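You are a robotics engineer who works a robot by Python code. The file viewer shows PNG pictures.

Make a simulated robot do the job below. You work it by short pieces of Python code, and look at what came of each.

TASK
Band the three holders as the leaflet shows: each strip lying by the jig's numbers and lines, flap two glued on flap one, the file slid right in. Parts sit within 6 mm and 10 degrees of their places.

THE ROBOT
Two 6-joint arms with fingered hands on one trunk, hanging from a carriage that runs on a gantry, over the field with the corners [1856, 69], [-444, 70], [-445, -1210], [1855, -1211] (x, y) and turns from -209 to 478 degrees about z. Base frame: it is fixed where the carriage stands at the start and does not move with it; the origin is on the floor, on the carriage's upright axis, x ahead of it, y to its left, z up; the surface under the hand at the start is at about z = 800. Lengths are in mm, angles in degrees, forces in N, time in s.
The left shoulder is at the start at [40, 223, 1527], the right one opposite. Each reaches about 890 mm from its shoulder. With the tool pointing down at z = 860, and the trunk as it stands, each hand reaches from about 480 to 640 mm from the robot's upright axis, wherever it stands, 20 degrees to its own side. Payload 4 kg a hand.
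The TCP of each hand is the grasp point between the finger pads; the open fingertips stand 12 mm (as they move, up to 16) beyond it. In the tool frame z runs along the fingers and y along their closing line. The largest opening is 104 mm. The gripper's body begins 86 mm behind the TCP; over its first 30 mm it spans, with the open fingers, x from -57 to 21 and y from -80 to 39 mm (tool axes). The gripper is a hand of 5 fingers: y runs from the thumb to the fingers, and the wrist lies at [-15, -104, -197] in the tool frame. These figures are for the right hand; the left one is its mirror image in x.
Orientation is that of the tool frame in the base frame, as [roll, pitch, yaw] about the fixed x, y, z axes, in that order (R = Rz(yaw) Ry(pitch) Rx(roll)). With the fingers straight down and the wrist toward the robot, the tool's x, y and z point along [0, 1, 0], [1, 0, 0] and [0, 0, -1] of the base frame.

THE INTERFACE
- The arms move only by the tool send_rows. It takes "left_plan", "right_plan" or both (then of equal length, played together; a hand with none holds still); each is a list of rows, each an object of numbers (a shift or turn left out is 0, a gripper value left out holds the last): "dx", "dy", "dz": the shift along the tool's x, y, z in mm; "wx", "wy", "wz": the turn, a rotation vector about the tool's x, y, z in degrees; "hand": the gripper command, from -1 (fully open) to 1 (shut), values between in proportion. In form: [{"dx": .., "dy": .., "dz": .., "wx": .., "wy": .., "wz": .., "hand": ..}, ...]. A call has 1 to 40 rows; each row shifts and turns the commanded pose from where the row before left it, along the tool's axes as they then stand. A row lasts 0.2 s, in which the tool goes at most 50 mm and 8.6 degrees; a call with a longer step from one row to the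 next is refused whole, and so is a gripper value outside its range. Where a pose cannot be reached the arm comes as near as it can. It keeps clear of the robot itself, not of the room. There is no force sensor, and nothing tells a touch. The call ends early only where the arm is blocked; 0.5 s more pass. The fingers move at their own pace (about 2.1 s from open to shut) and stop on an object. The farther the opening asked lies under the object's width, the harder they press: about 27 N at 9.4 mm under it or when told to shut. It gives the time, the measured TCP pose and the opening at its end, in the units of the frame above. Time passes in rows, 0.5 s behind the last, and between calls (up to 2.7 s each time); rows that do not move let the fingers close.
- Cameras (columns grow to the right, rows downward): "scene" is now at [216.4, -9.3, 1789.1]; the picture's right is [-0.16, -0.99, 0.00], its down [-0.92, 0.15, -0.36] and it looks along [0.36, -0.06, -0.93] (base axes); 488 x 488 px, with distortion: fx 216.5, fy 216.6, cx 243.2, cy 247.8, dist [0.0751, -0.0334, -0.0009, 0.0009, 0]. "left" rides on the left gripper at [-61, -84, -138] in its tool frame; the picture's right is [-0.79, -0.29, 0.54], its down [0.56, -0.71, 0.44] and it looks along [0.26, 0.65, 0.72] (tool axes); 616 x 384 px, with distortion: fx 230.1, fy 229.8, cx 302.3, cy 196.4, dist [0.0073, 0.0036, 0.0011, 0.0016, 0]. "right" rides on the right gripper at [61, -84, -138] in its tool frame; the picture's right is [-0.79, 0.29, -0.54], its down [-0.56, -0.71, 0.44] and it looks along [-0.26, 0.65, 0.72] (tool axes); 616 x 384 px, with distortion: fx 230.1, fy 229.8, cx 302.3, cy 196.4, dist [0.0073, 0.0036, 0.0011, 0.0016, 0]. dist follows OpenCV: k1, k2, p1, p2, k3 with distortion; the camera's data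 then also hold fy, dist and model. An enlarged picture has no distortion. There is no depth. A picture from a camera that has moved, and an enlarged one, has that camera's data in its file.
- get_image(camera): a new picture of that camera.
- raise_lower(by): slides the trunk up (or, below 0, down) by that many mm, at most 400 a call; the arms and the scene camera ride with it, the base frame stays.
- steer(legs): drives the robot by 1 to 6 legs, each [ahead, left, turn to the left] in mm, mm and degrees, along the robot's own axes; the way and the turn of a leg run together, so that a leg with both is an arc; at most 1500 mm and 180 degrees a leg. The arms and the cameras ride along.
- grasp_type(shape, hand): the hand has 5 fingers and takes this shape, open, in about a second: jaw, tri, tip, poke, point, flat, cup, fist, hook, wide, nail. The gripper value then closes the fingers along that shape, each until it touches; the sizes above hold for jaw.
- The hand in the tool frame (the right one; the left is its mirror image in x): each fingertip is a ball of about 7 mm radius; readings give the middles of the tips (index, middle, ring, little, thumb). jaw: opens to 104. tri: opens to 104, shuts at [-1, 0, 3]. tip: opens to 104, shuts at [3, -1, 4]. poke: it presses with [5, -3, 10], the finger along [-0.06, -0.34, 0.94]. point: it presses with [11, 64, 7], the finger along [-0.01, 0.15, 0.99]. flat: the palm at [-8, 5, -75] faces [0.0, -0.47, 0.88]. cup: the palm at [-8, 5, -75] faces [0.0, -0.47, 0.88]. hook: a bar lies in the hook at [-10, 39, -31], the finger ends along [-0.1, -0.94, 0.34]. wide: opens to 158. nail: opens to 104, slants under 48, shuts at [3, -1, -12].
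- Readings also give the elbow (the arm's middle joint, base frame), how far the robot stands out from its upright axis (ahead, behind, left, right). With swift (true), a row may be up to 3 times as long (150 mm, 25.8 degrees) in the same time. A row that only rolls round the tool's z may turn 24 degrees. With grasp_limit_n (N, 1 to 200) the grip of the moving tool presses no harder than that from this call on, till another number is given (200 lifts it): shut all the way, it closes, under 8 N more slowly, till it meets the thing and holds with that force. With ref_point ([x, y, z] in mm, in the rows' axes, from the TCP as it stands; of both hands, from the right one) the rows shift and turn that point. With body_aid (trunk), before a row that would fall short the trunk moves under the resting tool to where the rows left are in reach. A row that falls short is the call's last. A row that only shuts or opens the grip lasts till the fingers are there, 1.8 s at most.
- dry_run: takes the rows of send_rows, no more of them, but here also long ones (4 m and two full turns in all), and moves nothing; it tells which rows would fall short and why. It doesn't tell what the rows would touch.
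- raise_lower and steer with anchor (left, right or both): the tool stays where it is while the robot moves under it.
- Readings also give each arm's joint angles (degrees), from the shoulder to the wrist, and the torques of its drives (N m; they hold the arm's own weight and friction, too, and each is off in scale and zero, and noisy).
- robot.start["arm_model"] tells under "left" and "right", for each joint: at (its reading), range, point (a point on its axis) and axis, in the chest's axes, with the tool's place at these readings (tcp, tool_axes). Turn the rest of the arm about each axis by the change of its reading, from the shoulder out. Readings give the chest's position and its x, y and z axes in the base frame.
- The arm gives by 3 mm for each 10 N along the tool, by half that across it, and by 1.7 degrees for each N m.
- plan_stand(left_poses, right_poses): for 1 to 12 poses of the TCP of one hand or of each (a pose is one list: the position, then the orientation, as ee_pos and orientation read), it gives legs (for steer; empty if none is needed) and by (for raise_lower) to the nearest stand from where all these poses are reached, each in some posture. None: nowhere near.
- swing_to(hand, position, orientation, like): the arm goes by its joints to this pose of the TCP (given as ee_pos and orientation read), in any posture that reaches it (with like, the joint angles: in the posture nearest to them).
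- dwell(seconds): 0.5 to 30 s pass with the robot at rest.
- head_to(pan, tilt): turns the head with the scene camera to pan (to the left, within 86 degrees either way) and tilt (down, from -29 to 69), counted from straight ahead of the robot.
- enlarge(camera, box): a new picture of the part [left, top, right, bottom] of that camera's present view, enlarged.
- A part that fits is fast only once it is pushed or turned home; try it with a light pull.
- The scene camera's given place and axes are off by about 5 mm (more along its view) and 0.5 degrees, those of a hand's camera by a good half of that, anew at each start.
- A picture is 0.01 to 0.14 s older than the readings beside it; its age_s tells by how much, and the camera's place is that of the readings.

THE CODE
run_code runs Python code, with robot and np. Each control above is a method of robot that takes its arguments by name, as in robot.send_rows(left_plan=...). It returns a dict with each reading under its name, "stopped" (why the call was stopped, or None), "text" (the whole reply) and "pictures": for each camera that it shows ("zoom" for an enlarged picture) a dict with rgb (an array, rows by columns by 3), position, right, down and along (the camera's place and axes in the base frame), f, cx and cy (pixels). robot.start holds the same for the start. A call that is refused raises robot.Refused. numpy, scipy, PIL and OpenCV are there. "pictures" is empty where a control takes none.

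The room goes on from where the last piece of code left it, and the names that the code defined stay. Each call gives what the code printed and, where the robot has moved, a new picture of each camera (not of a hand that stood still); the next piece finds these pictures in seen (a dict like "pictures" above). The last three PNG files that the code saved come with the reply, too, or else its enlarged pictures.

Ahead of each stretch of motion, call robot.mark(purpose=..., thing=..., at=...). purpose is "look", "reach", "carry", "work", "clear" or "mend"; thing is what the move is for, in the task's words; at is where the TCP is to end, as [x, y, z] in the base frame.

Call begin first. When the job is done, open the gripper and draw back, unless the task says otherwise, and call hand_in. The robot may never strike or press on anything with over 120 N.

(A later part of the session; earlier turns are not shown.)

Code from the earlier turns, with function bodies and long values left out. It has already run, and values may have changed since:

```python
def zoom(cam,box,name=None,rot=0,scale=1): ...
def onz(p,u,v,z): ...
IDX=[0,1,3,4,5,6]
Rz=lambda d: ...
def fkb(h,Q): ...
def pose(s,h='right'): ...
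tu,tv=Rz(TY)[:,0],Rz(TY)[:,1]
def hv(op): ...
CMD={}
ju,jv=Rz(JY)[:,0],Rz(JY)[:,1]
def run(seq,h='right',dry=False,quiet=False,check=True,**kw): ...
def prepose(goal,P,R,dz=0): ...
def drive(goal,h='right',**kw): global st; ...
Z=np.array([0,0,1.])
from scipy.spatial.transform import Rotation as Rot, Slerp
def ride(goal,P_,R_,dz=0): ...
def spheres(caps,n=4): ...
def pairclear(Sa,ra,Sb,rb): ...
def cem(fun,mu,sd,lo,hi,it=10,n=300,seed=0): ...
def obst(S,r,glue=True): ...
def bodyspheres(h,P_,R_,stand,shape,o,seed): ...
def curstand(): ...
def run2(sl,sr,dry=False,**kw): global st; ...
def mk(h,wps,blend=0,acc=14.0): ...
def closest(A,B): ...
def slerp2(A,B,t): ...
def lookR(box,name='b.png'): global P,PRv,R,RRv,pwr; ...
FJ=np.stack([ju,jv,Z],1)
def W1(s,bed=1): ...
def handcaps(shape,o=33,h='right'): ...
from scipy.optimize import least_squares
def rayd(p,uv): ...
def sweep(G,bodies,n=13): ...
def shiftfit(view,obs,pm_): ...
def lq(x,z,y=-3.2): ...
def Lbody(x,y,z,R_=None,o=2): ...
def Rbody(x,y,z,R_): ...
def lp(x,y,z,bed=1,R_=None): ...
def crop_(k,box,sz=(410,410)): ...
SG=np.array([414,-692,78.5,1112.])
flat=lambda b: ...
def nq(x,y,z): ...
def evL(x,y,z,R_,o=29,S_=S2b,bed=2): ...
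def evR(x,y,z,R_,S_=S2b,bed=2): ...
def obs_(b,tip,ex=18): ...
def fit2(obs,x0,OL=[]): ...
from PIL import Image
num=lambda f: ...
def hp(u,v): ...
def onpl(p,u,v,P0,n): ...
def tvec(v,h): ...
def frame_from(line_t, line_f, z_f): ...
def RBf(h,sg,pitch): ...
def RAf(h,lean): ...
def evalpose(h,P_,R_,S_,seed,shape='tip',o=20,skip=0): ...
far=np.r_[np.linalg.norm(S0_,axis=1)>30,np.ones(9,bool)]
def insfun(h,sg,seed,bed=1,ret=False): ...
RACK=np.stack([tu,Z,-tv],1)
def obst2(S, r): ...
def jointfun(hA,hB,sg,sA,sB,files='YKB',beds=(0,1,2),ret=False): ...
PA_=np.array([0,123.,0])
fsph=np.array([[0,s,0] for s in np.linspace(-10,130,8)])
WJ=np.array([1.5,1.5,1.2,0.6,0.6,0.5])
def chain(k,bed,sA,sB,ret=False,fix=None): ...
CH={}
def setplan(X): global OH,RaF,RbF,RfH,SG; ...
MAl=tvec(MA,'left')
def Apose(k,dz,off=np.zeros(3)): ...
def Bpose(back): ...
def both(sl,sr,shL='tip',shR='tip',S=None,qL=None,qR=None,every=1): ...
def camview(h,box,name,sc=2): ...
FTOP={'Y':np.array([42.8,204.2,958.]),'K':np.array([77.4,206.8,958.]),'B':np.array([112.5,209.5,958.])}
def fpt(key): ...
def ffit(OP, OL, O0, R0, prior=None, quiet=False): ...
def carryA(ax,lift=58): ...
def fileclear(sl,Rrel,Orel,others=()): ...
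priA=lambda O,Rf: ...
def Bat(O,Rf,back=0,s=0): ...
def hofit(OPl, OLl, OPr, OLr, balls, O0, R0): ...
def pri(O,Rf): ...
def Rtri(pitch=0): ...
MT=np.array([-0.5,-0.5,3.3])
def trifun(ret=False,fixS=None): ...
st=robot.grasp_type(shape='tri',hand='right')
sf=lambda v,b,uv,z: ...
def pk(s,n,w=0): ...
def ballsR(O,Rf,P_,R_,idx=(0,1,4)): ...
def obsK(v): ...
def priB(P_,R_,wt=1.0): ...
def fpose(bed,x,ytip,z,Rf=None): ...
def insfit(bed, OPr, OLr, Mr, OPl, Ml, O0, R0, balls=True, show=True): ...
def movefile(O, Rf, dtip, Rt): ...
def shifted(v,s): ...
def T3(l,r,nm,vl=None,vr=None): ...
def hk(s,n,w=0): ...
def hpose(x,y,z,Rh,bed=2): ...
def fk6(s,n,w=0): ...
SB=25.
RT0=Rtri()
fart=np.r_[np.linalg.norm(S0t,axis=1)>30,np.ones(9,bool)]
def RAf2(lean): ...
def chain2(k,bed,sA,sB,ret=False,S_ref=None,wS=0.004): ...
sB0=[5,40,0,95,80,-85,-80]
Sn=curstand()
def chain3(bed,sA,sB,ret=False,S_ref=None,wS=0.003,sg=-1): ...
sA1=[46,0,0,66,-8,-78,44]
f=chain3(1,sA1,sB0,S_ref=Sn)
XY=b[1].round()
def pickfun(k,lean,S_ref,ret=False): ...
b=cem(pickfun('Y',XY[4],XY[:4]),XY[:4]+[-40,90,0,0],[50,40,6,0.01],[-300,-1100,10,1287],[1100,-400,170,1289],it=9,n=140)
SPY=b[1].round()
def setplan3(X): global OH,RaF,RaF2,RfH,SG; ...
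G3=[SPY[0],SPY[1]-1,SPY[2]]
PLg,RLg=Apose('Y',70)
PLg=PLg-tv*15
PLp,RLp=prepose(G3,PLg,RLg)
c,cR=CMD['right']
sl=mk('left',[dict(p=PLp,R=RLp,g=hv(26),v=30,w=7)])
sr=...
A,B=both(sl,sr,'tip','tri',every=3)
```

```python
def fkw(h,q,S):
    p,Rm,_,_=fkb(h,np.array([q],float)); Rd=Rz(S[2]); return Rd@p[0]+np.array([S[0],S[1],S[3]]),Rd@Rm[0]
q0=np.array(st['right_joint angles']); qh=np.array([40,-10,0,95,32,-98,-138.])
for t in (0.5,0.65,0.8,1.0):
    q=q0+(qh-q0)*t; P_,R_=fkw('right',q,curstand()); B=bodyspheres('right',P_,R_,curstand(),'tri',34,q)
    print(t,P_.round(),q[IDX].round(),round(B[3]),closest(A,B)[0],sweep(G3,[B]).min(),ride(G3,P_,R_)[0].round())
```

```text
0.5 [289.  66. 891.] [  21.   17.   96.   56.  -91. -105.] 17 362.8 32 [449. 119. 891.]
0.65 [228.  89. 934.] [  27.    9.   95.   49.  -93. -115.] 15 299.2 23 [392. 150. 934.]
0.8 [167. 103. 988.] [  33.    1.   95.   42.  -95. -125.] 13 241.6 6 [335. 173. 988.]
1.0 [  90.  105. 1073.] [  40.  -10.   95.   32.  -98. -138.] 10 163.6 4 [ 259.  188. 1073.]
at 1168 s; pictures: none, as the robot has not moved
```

```python
Pw,Rw=fkw('right',q0+(qh-q0)*0.45,curstand()); Pw=Pw+Z*22-jv*20
sr=mk('right',[dict(p=c-jv*13,v=7,b=5),dict(p=c-jv*20+Z*35,v=18,b=15),dict(p=Pw,R=Rw,g=hv(34),v=32,w=7.5)])
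A,B=both(sl,sr,'tip','tri',every=3); print(sweep(G3,[A,B]))
robot.mark(purpose='reach',thing='yellow file',at=Apose('Y',-13)[0].round(1).tolist())
run2(sl,sr,grasp_limit_n=4)
lookR([60,120,300,270],'b.png')
drive(G3); print(curstand(),pose(st,'left')[0],PLg)
v1,t1=camview('left',[290,215,410,290],'a.png')
```

```text
0 cl 437.9 q 12 25 [ 59. -13.  58.  29. -96.  82.] [  1.  45.  97.  82. -83. -71.] ob 127.0 4.0
3 cl 454.3 q 13 27 [ 58. -12.  60.  21. -95.  65.] [ -2.  51. 104.  87. -80. -67.] ob 135.0 32.0
6 cl 435.2 q 17 23 [ 55. -10.  64.  13. -91.  47.] [  5.  41. 107.  77. -85. -74.] ob 158.0 37.0
9 cl 396.2 q 23 17 [ 51.  -8.  69.   9. -85.  31.] [ 14.  27. 105.  65. -91. -89.] ob 189.0 52.0
11 cl 378.2 q 24 16 [ 50.  -8.  70.   8. -84.  28.] [ 17.  22. 103.  61. -92. -96.] ob 194.0 56.0
[[194 178 162 146 131 116 101  88  76  67  60  57  57]
 [ 42  37  35  36  31  27  27  30  37  45  44  43  37]]
left [-127.0, 73.5, 1028.2] meas-cmd [0.5 0.7 0.8] open 23.5 tq [22.07, -1.74, -0.18, 7.01, -0.41, 0.61, -0.01]
right [309.3, 37.9, 899.5] meas-cmd [-1.5  0.3 -1.5] open 31.9 tq [10.69, 5.57, 0.33, 5.4, -0.14, 0.45, 0.19]
vis [313.01  38.16 899.51] [-176.18   30.66  -58.12] n 3 rms 0.02 read [309.83  37.31 899.06] vis-cmd [ 2.24  0.52 -1.46]
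base [ 292.6 -488.   100. ] None
[ 290.1 -491.3  100.  1287.5] [  36.7  189.  1027.5] [  38.79  189.46 1027.43]
at 1172 s; pictures: scene, right, left, b.png, a.png
```

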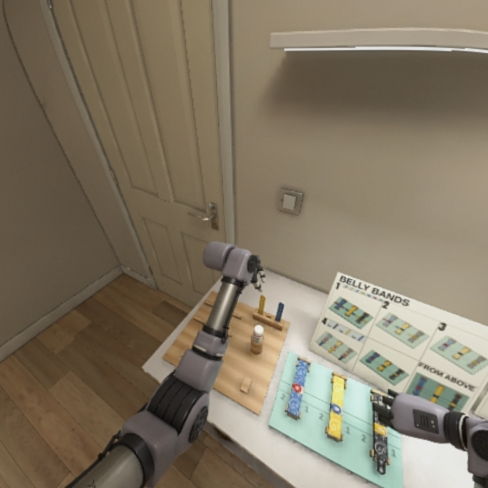

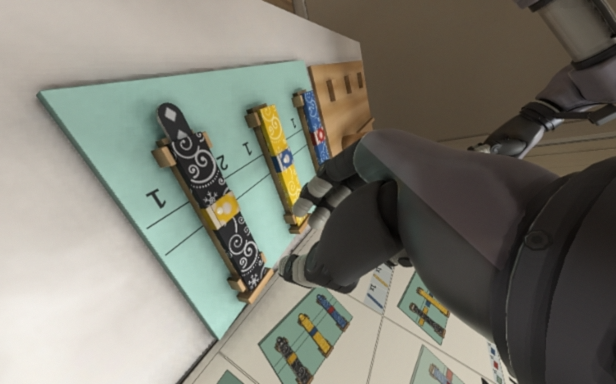

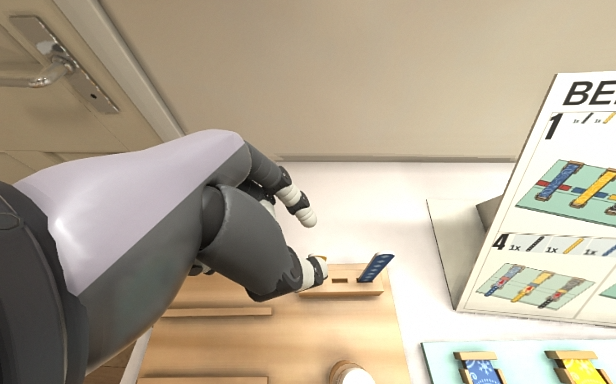

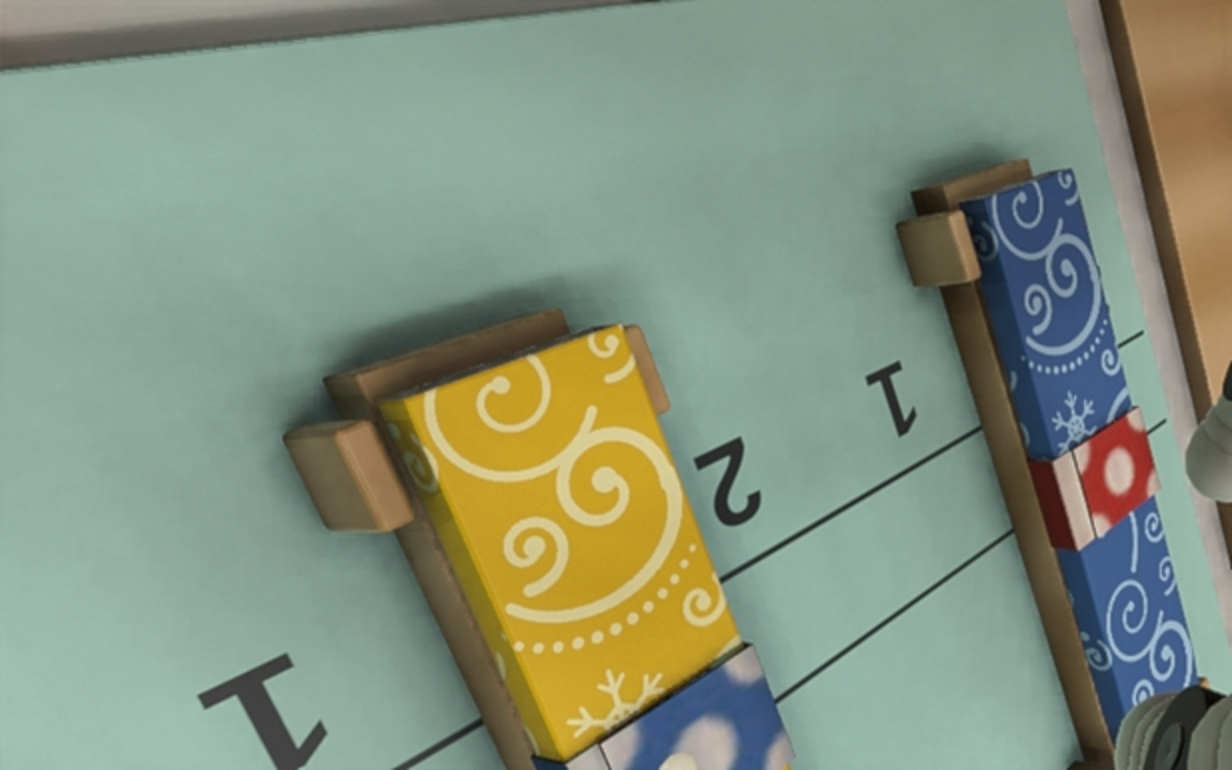

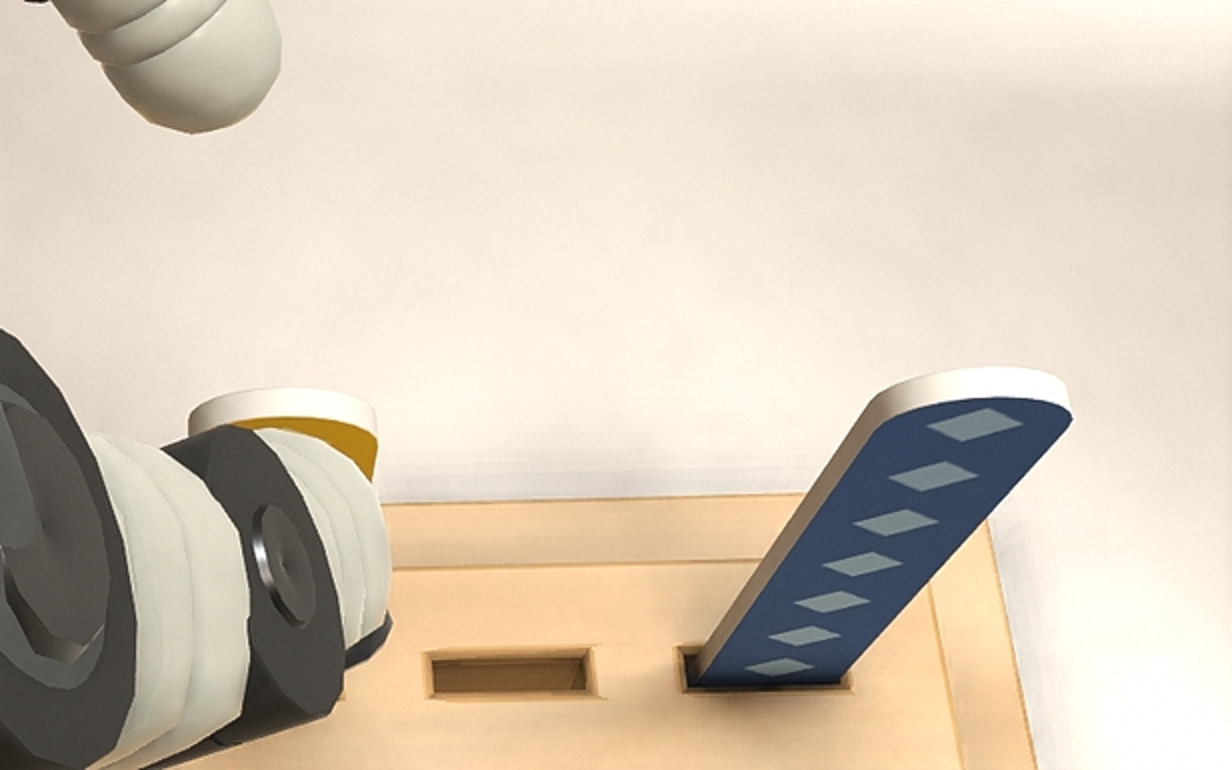

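```python
print('blue D1',onz(v1,975/2,425/2,946.8).round(1),'yellow top edge',onz(v1,283/2,401/2,956).round(1),'blue top edge',onz(v1,985/2,383/2,955.3).round(1))
e=onz(v1,283/2,401/2,956); FTOP['Y']=np.array([e[0],e[1],956.])
Pt,Rt=Apose('Y',-13)
sl=mk('left',[dict(p=Pt+Z*36,R=Rt,v=20,b=15),dict(p=Pt+np.array([0.8,-0.8,0.5]),g=hv(22),v=12)])
run(sl,'left',quiet=True,grasp_limit_n=6)
v1,t1=camview('left',[270,200,400,281],'a.png'); print(st['left_fingertips'],pose(st,'left')[0]-CMD['left'][0])
```

```text
blue D1 [112.9 209.  946.8] yellow top edge [ 42.8 205.4 956. ] blue top edge [112.1 210.3 955.3]
[[-6.4, 16.7, 3.5], [10.1, -3.5, -48.4], [25.9, -6.2, -54.9], [41.7, -9.8, -62.4], [-0.6, -19.1, 3.8]] [ 1.57 -1.21  2.27]
at 1174 s; pictures: scene, left, a.png
```

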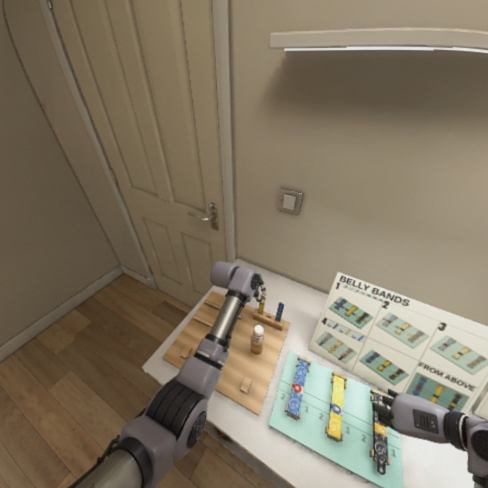

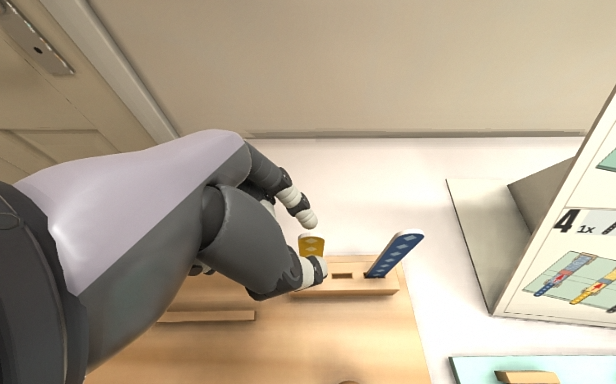

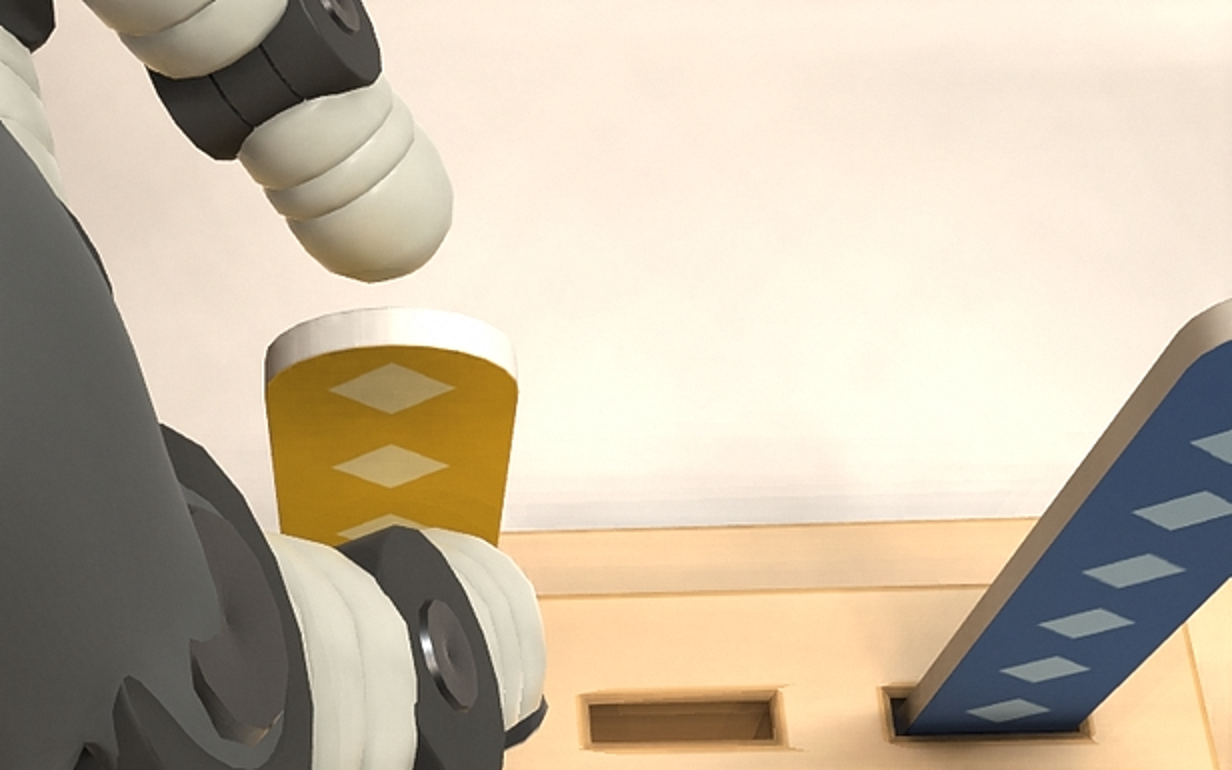

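```python
O0=FTOP['Y']-Z*135
O,Rf=ffit([(v1,(392,388),'D1'),(v1,(390,466),'D2'),(v1,(327,389),'D1l'),(v1,(457,388),'D1r'),(v1,(392,361),'D1t'),(v1,(393,414),'D1b'),(v1,(331,467),'D2l'),(v1,(449,465),'D2r'),(v1,(390,513),'D3t')],[(v1,(269,410),(-10,1.5)),(v1,(279,530),(-10,1.5)),(v1,(516,410),(10,1.5)),(v1,(499,540),(10,1.5))],O0,RACK,prior=lambda O,Rf:[((O+Rf@[0,135,0])[2]-956)*0.2])
P_,R_=pose(st,'left'); pin=Rf.T@(P_+R_@MAl-O); print('pinch in file frame',pin.round(1),(O+Rf@[0,135,0]).round(1))
```

```text
dO (file frame) [-4.5 -0.3  0.3] drot (w,a,n) [-0.2 -0.3 -2.4] rms 0.08 max 0.28
pinch in file frame [  1.4 125.2   2.4] [ 44.  205.7 955.6]
at 1174 s; pictures: none, as the robot has not moved
```

```python
c,cR=CMD['left']; c2=c+Rf@np.array([-1.6,-2.4,-2.6]); axY=Rf[:,1].copy()
run([(0.5*(c+c2),cR,hv(18)),(c2,cR,hv(13)),(c2,cR,1.0)],'left',quiet=True); print(st['left_opening'],st['left_fingertips'])
robot.mark(purpose='carry',thing='yellow file',at=(OH+RfH@PA_).round(1).tolist())
sl=mk('left',[dict(p=c2+axY*16,v=7),dict(p=c2+axY*52,v=14,b=10),dict(p=c2+axY*80-tv*12,v=16)])
run(sl,'left',quiet=True); print(st['left_opening'],st['left_fingertips'])
v1,t1=camview('left',[270,215,400,296],'a.png')
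A,B=both([],[],'tip','tri'); P_,R_=pose(st,'left'); Fs=np.array([P_+R_@MAl-axY*s for s in np.linspace(0,138,8)])
G4=[SG[0],SG[1]-1,SG[2]]; print(sweep(G4,[A,B,(Fs,np.full(8,11.))]))
```

```text
0.0 [[-5.2, 2.4, 4.3], [10.1, -3.5, -48.4], [26.2, -7.4, -56.2], [42.0, -10.4, -63.3], [1.4, -9.3, 4.4]]
0.0 [[-5.9, -0.1, 3.6], [9.3, -3.1, -59.1], [26.3, -4.0, -66.5], [42.5, -7.8, -69.6], [0.1, -10.1, 3.3]]
0 cl 373.9 q 24 15 [ 51.  -8.  68.   8. -82.  28.] [ 17.  21. 103.  60. -93. -96.] ob 53.0 52.0
[[ 53  57  67  85 106 115 126 140 156 175 194 194 196]
 [ 36  37  33  35  43  47  52  54  59  62  68  77  78]
 [ -6  17  41  55  55  55  55  55  55  55  55  55  58]]
at 1178 s; pictures: scene, left, a.png
```

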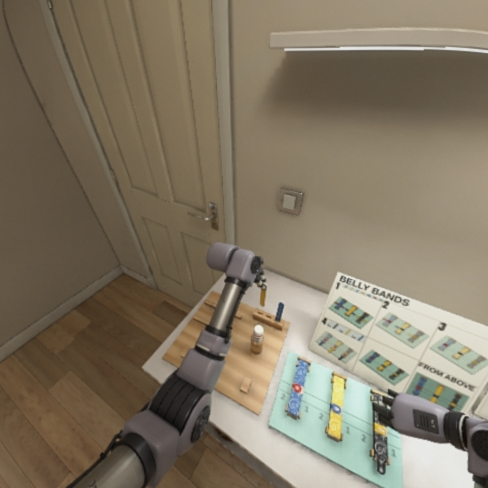

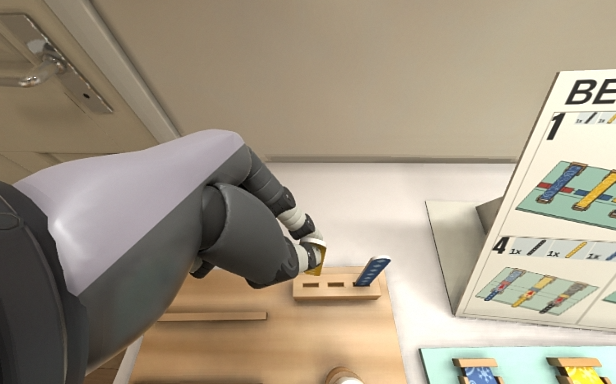

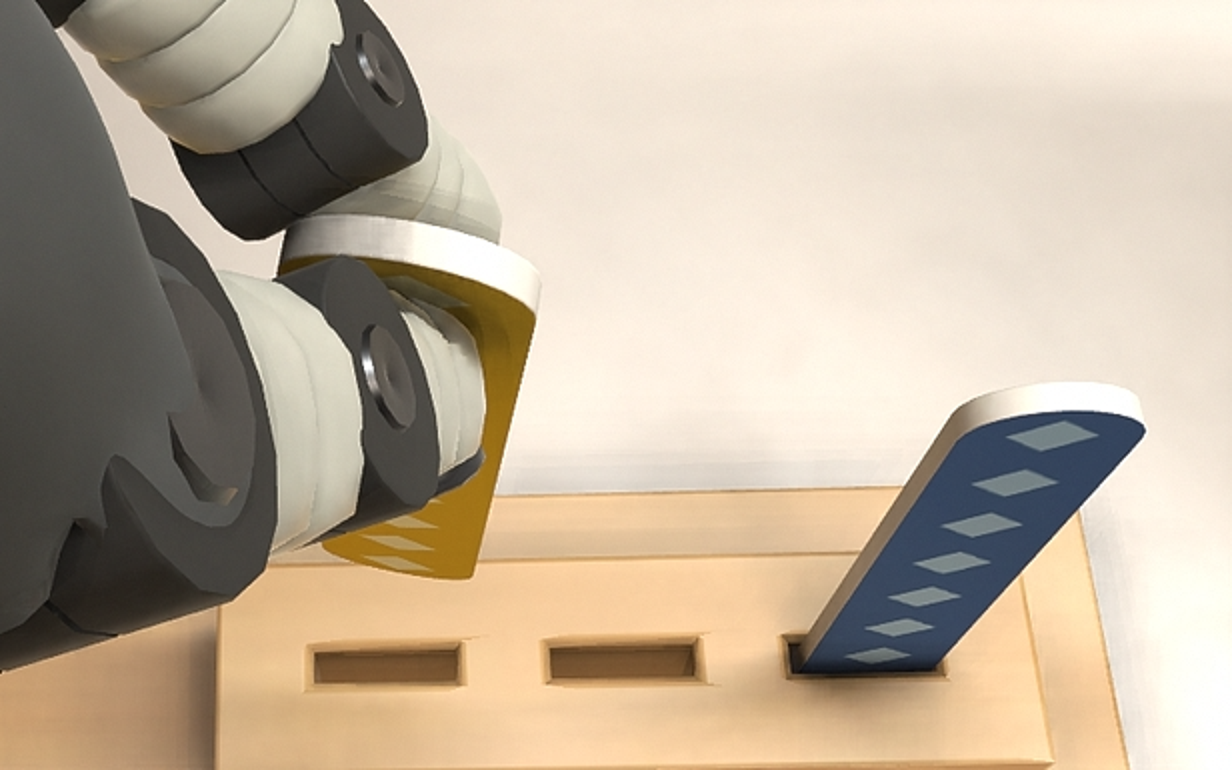

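```python
P_,R_=pose(st,'left'); PAw=P_+R_@np.mean(np.array(st['left_fingertips'])[[0,4]],0)
Oy,Ry_=ffit([(v1,(391,564),'D9'),(v1,(399,543),'D8'),(v1,(364,536),'D8l'),(v1,(436,550),'D8r'),(v1,(357,557),'D9l'),(v1,(426,571),'D9r'),(v1,(440,527),'D7r'),(v1,(472,306),'D1r')],[(v1,(533,330),(10,1.5)),(v1,(474,570),(10,1.5))],PAw-Z*123,RACK,prior=lambda O,Rf:[(Rf[:,2]@(PAw-O))*0.3,(Rf[:,1]@(PAw-O)-123)*0.3])
print((Ry_.T@(PAw-Oy)).round(1)); RrelA=R_.T@Ry_; OrelA=R_.T@(Oy-P_)
drive(G4); print(curstand())
def Bt(O,Rf,back=0,s=None,n=0): R_=Rf@RT0; return O+Rf@np.array([0,SB if s is None else s,n])-R_@(MT+np.array([0,0,back])),R_
dS=curstand()-SG; dS[2]=0
Rd=Rz(curstand()[2]-SG[2]); OH2=Rd@(OH-np.array([SG[0],SG[1],0]))+np.array([curstand()[0],curstand()[1],0]); RfH2=Rd@RfH
RAh=RfH2@RrelA.T; PAh=OH2-RAh@OrelA
sl=mk('left',[dict(p=PAh,R=RAh,v=30,w=6.5)])
Pb,Rb=Bt(OH2,RfH2,38); Pb0,_=Bt(OH2,RfH2,75)
sr=mk('right',[dict(p=Pb0,R=slerp2(CMD['right'][1],Rb,0.9),v=35,w=6.5,b=25),dict(p=Pb,R=Rb,v=14)])
print(len(sl),len(sr),fileclear(sl,RrelA,OrelA,'B')); A,B=both(sl,sr,'tip','tri',every=2)
```

```text
dO (file frame) [ -5.8   1.2 -15.5] drot (w,a,n) [  6.2 -11.2  -2.8] rms 0.26 max 0.92
[  1.5 122.9   1.5]
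base [ 303.4 -707.1  113.4] None
[ 303.2 -707.8  113.4 1288.4]
12 13 [71, 79, 87, 97, 107, 118, 128, 118, 111, 108, 109, 111]
0 cl 361.4 q 23 14 [ 51.  -8.  67.   8. -82.  31.] [ 18.  19. 103.  59. -94. -98.] ob 200.0 86.0
2 cl 305.1 q 20 10 [ 54.  -9.  64.   9. -84.  43.] [  23.   12.  104.   51.  -98. -105.] ob 216.0 116.0
4 cl 239.3 q 17 6 [ 57. -10.  61.  11. -86.  55.] [  29.    3.  103.   43. -102. -113.] ob 219.0 149.0
6 cl 178.6 q 14 5 [ 59. -11.  58.  13. -86.  67.] [  35.   -5.  100.   36. -103. -123.] ob 213.0 180.0
8 cl 118.3 q 12 6 [ 61. -12.  56.  16. -87.  80.] [  41.  -11.   94.   31. -102. -133.] ob 211.0 180.0
10 cl 90.3 q 11 9 [ 63. -13.  55.  18. -87.  91.] [  43.  -12.   89.   29.  -99. -139.] ob 210.0 175.0
12 cl 81.0 q 11 14 [ 63. -13.  55.  18. -87.  94.] [  45.  -12.   83.   30.  -94. -144.] ob 211.0 158.0
at 1180 s; pictures: scene, right, left
```

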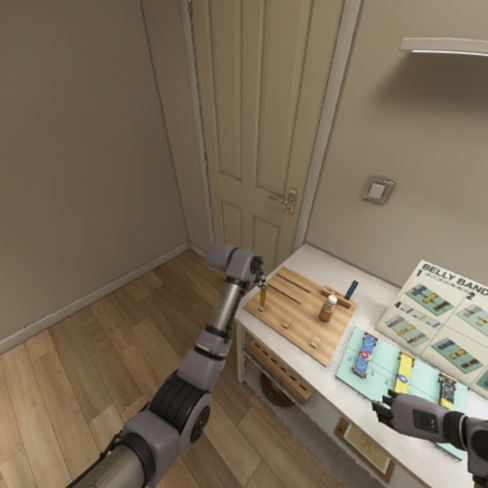

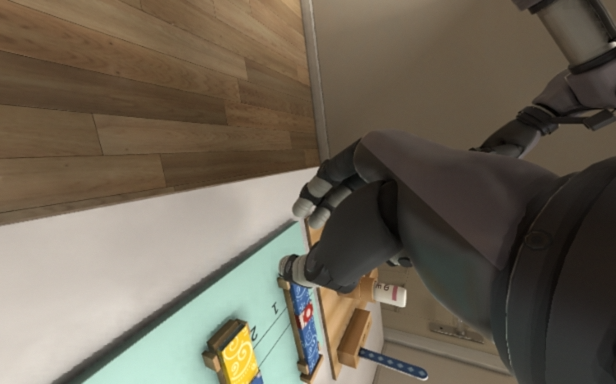

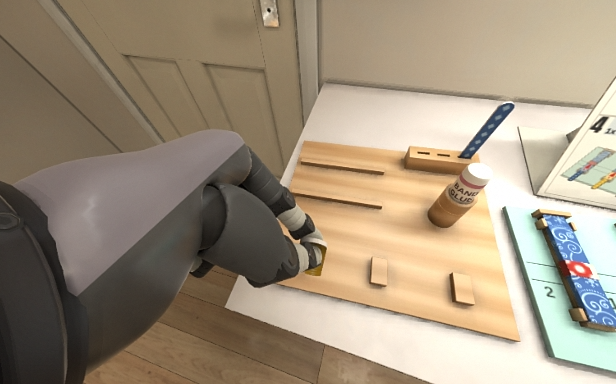

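```python
def fileB(sl,sr):
    out=[]
    for k in range(max(len(sl),len(sr))):
        a=sl[min(k,len(sl)-1)]; b=sr[min(k,len(sr)-1)]
        S=np.array([a[0]+a[1]@(OrelA+RrelA@np.array([w,s,0])) for s in np.linspace(-12,132,20) for w in (-9,0,9)])
        S0,r0=spheres(handcaps('tri',(1-b[2])*52,'right'),4); out.append(closest((b[0]+S0@b[1].T,r0),(S,np.full(len(S),1.5)))[0])
    return out
d=fileB(sl,sr); print(d); assert min(d)>20
robot.mark(purpose='carry',thing='yellow file',at=PAh.round(1).tolist())
run2(sl,sr)
v1,t1=camview('left',[265,225,405,312],'a.png')
v2,t2=camview('right',[190,170,430,320],'b.png'); print(st['left_fingertips'],st['right_fingertips'])
```

```text
[np.float64(365.7), np.float64(334.6), np.float64(297.9), np.float64(256.2), np.float64(215.9), np.float64(177.7), np.float64(142.6), np.float64(111.8), np.float64(87.1), np.float64(70.2), np.float64(55.3), np.float64(41.3), np.float64(31.0)]
left [-12.4, -25.6, 1111.8] meas-cmd [-0.2  0.7 -0.1] open 0.0 tq [23.05, -1.84, -0.04, 7.55, -0.32, 0.56, -0.1]
right [80.1, -39.8, 1057.8] meas-cmd [-0.4 -1.3 -0.6] open 31.9 tq [16.71, -3.97, 0.36, 5.71, -0.05, 0.39, 0.21]
[[-5.9, -0.1, 3.6], [9.3, -3.1, -59.1], [26.3, -4.0, -66.5], [41.9, -6.3, -70.2], [0.1, -10.1, 3.3]] [[7.7, 25.1, 3.7], [-10.2, 23.9, 4.0], [-25.4, -7.2, -55.4], [-41.8, -10.4, -61.7], [-0.2, -24.8, 3.4]]
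at 1183 s; pictures: scene, right, left, a.png, b.png
```

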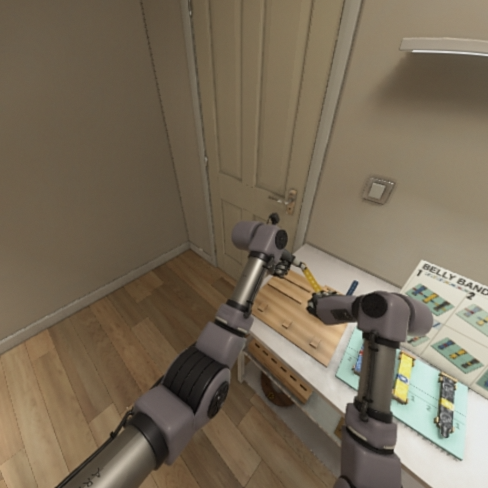

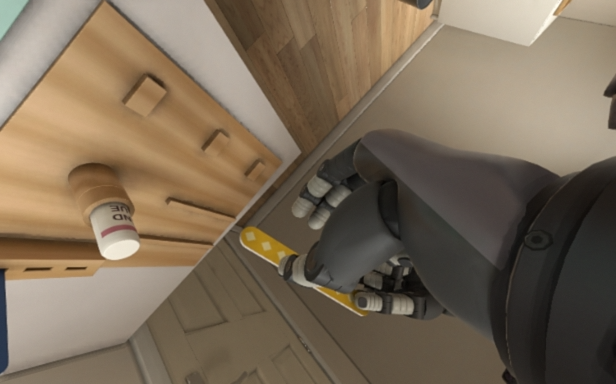

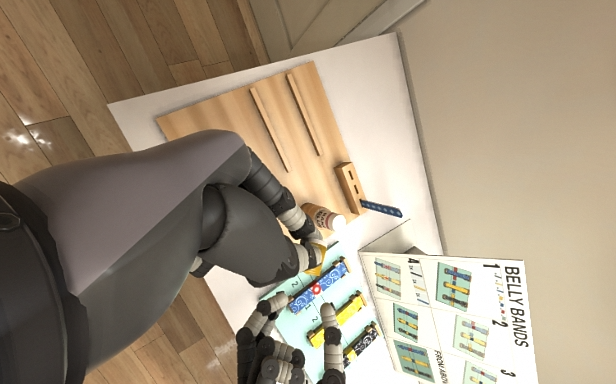

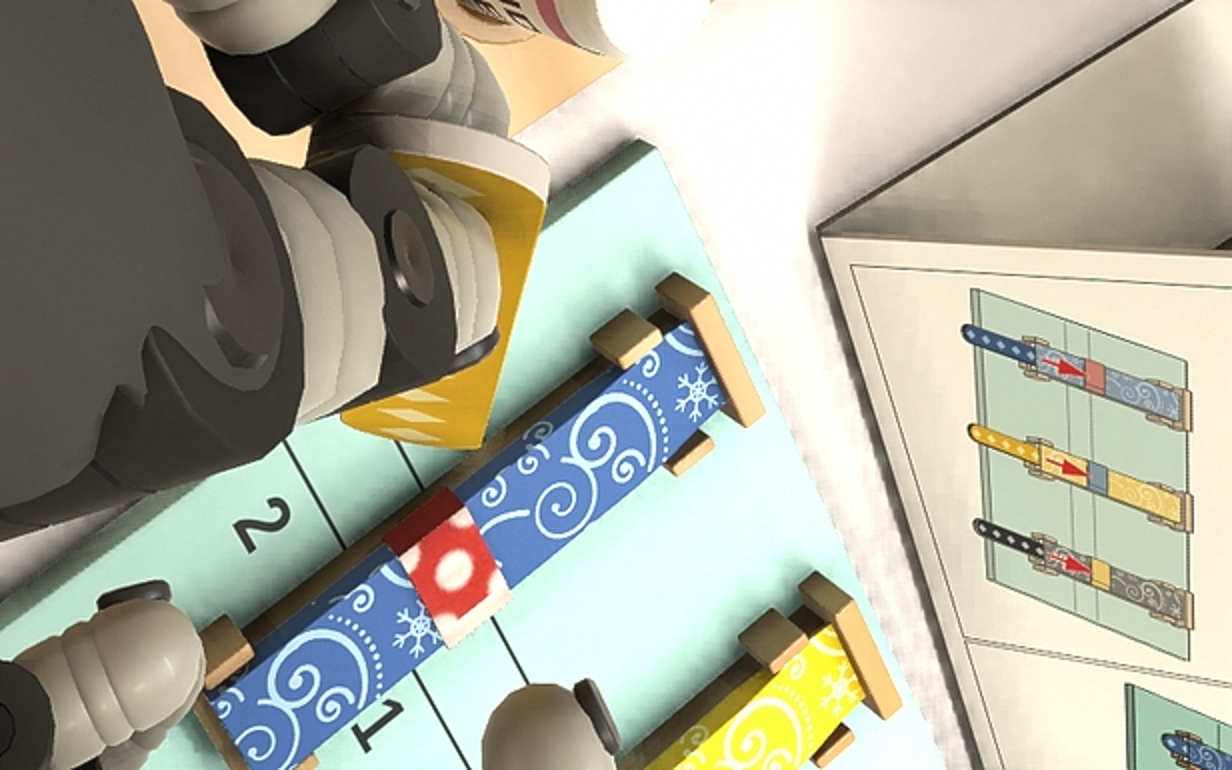

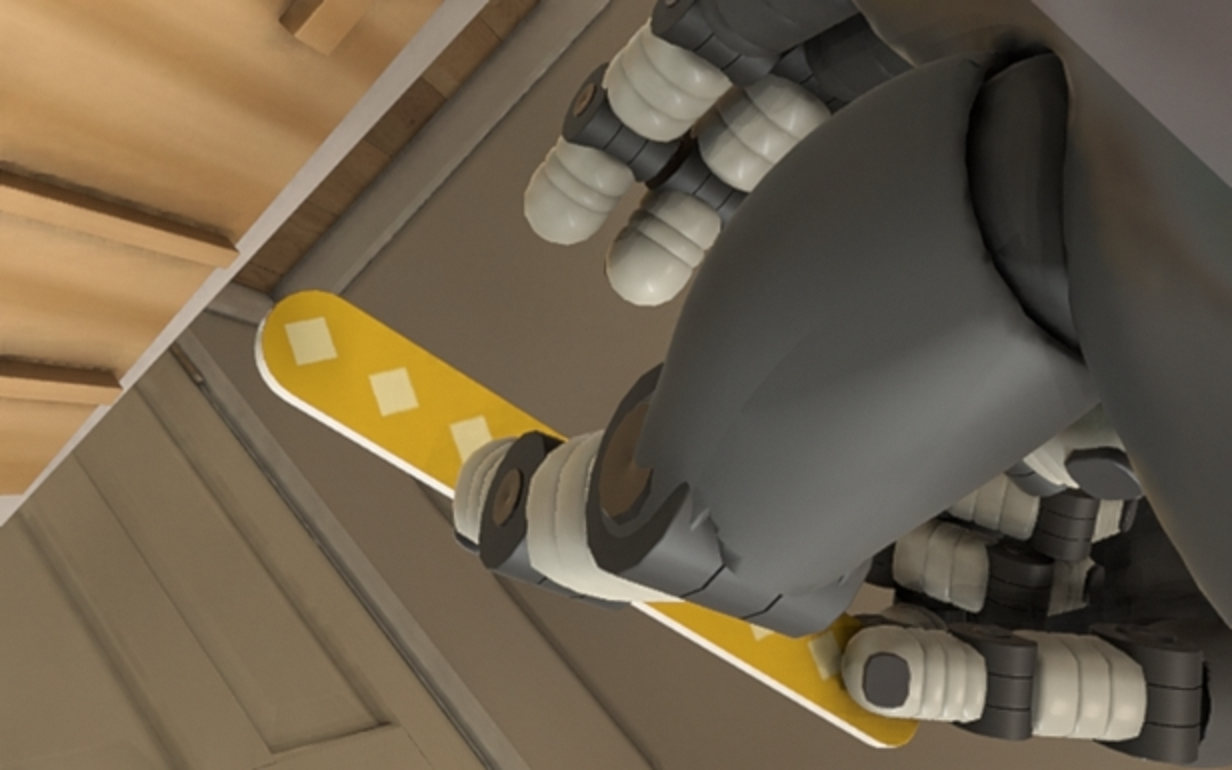

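```python
def hofit2(OPl,OLl,OPr,OLr,balls,O0,R0):
    PL_,RL_=pose(st,'left'); PR_,RR_=pose(st,'right'); PAw=PL_+RL_@np.mean(np.array(st['left_fingertips'])[[0,4]],0); T=np.array(st['right_fingertips'])
    def rs(x):
        Rf=Rot.from_rotvec(np.radians(x[3:6])).as_matrix()@R0; O=O0+x[:3]; r=[]
        for OP,OL,sh in ((OPl,OLl,0*x[6:9]),(OPr,OLr,x[6:9])):
            for v,uv,k in OP:
                o,d=rayd(v,uv); e=O+Rf@fpt(k)-o-sh; r+=list(e-d*(e@d))
            for v,uv,(w,n) in OL:
                o,d=rayd(v,uv); nn=np.cross(d,Rf[:,1]); r.append((O+Rf@np.array([w,0,n])-o-sh)@nn/np.linalg.norm(nn))
        for v,uv,i in balls:
            o,d=rayd(v,uv); e=PR_+x[6:9]+RR_@T[i]-o; r+=list((e-d*(e@d))*0.5)
        q=Rf.T@(PAw-O); r+=[q[2]*0.2,(q[1]-123)*0.2]; r+=list(x[6:9]*0.03)
        return np.array(r)
    s=least_squares(rs,np.zeros(9)); x=s.x; Rf=Rot.from_rotvec(np.radians(x[3:6])).as_matrix()@R0; O=O0+x[:3]-x[6:9]
    B_=np.array([Rf.T@(PR_+RR_@T[i]-O) for i in (0,1,4)]); mid=Rf.T@(PR_+RR_@MT-O); re=np.degrees(Rot.from_matrix(Rf.T@RR_@RT0.T).as_rotvec())
    print('shift',x[6:9].round(1),'rms %.2f'%np.sqrt(np.mean(s.fun**2)),'balls',np.round(B_,1).tolist(),'mid',mid.round(1),'rot err',re.round(1))
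    return O,Rf,mid
OPl=[(v1,(405,434),'D9'),(v1,(412,414),'D8'),(v1,(380,408),'D8l'),(v1,(447,421),'D8r'),(v1,(373,428),'D9l'),(v1,(438,441),'D9r'),(v1,(450,400),'D7r'),(v1,(482,196),'D1r')]
OLl=[(v1,(543,215),(10,1.5)),(v1,(483,440),(10,1.5))]
OPr=[(v2,(311,341),'D9'),(v2,(285,323),'D9b'),(v2,(324,316),'D9l'),(v2,(338,358),'D9t'),(v2,(298,365),'D9r'),(v2,(393,392),'D8'),(v2,(369,375),'D8b'),(v2,(406,367),'D8l'),(v2,(418,408),'D8t'),(v2,(381,416),'D8r'),(v2,(450,425),'D7b'),(v2,(484,416),'D7l'),(v2,(808,642),'D1b'),(v2,(823,680),'D1r'),(v2,(758,640),'D2r')]
OLr=[(v2,(345,300),(-10,1.5)),(v2,(560,437),(-10,1.5)),(v2,(300,399),(10,1.5)),(v2,(450,487),(10,1.5)),(v2,(650,605),(10,1.5)),(v2,(870,736),(10,1.5))]
Oh,Rh,mid=hofit2(OPl,OLl,OPr,OLr,[(v1,(148,655),1),(v1,(540,742),4)],OH2,RfH2)
_=hofit2(OPl,OLl,OPr,OLr,[],OH2,RfH2)
```

```text
shift [ 19.6   3.2 -12.2] rms 1.44 balls [[-22.2, 8.6, 46.3], [-20.7, 26.5, 47.0], [27.8, 15.6, 47.1]] mid [ 3.6 16.3 47.2] rot err [ 2.9 -0.1 -1. ]
shift [28.3 -4.8  7.3] rms 0.77 balls [[-21.8, 5.6, 60.4], [-20.6, 23.5, 60.3], [27.7, 13.6, 67.1]] mid [ 3.5 13.8 64.1] rot err [-0.1 -7.4  0.1]
at 1183 s; pictures: none, as the robot has not moved
```

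```python
for h in ('left','right'):
    p=robot.get_image(camera=h)['pictures'][h]
    Image.fromarray(np.array(p['rgb'])).resize((1232,768),Image.BICUBIC).save(h+'.png')
p=robot.get_image(camera='scene')['pictures']['scene']
Image.fromarray(np.array(p['rgb'])).resize((976,976),Image.BICUBIC).save('scene.png')
print(pose(st,'left'),pose(st,'right'),st['left_fingertips'],st['right_fingertips'],st['left_opening'],st['right_opening'])
```

```text
(array([ -12.4,  -25.6, 1111.8]), array([[ 0.3 , -0.56,  0.77],
       [-0.81,  0.26,  0.52],
       [-0.49, -0.78, -0.38]])) (array([  80.1,  -39.8, 1057.8]), array([[ 0.66, -0.44, -0.61],
       [ 0.13, -0.73,  0.67],
       [-0.74, -0.52, -0.42]])) [[-5.9, -0.1, 3.6], [9.3, -3.1, -59.1], [26.3, -4.0, -66.5], [41.9, -6.3, -70.2], [0.1, -10.1, 3.3]] [[7.7, 25.1, 3.7], [-10.2, 23.9, 4.0], [-25.4, -7.2, -55.4], [-41.8, -10.4, -61.7], [-0.2, -24.8, 3.4]] 0.0 31.9
at 1183 s; pictures: left.png, right.png, scene.png
```

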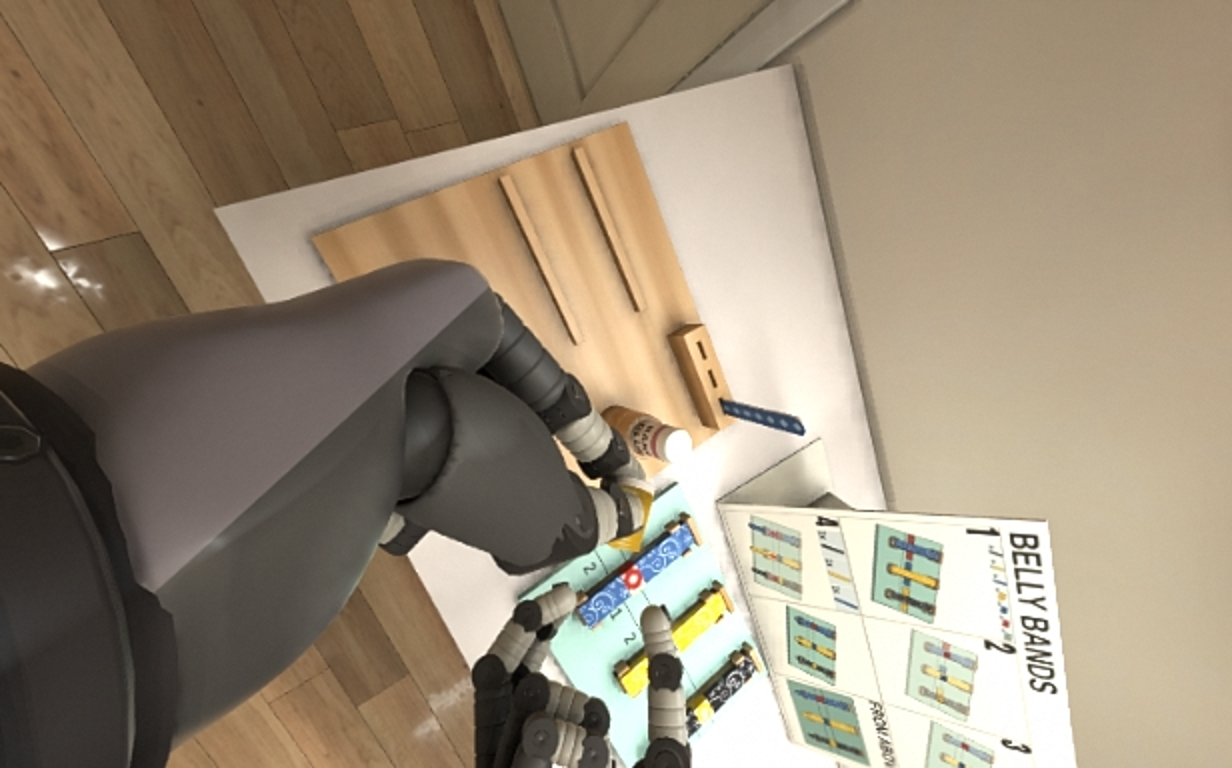

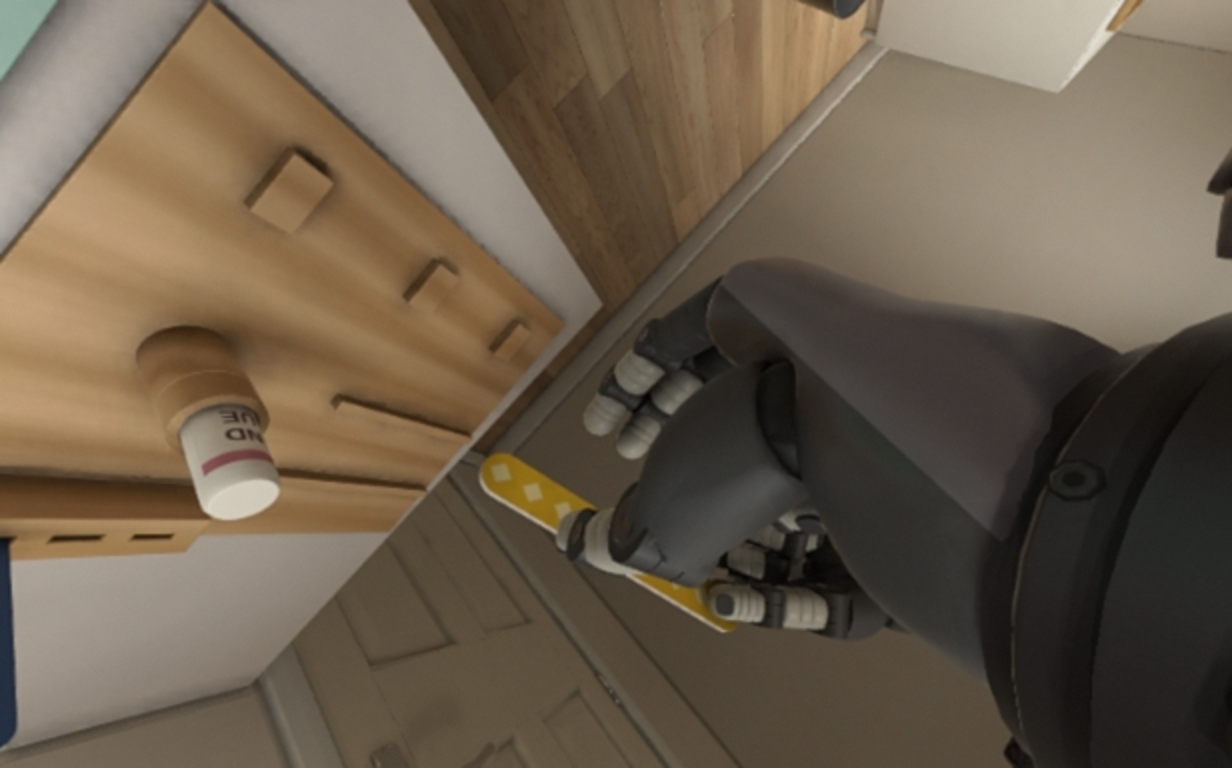

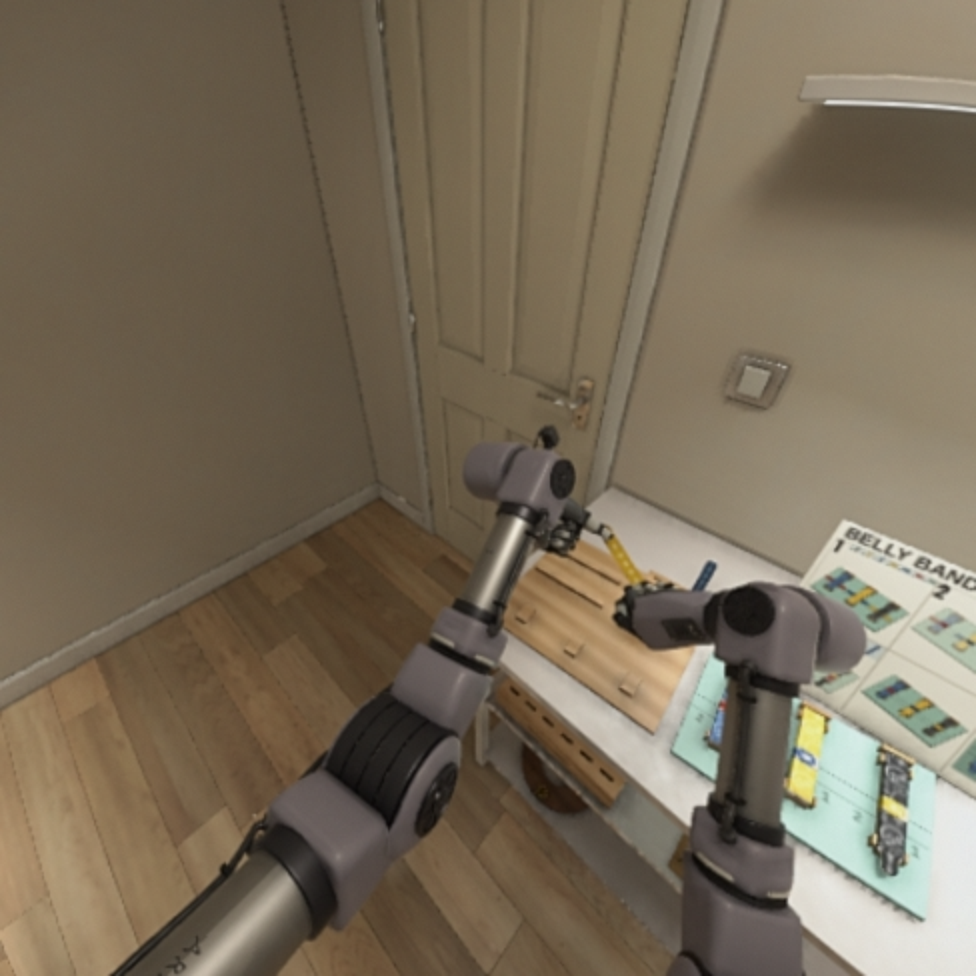

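```python
v1,_=camview('left',[270,210,366,330],'a.png')
v2,_=camview('right',[230,185,390,325],'b.png')
v3=zoom('scene',[285,250,345,310]); Image.fromarray(np.array(v3['rgb'])).resize((v3['rgb'].shape[1]*2,v3['rgb'].shape[0]*2),Image.BICUBIC).save('c.png')
for v in (v1,v2,v3): print(v['rgb'].shape,v['f'],v['position'])
```

```text
(385, 616, 3) 740.9 [ -88.58  -70.49 1259.91]
(385, 616, 3) 634.4 [ 247.82  -59.35 1119.11]
(488, 488, 3) 1775.5 [ 179.3 -496.9 1587.2]
at 1183 s; pictures: a.png, b.png, c.png
```

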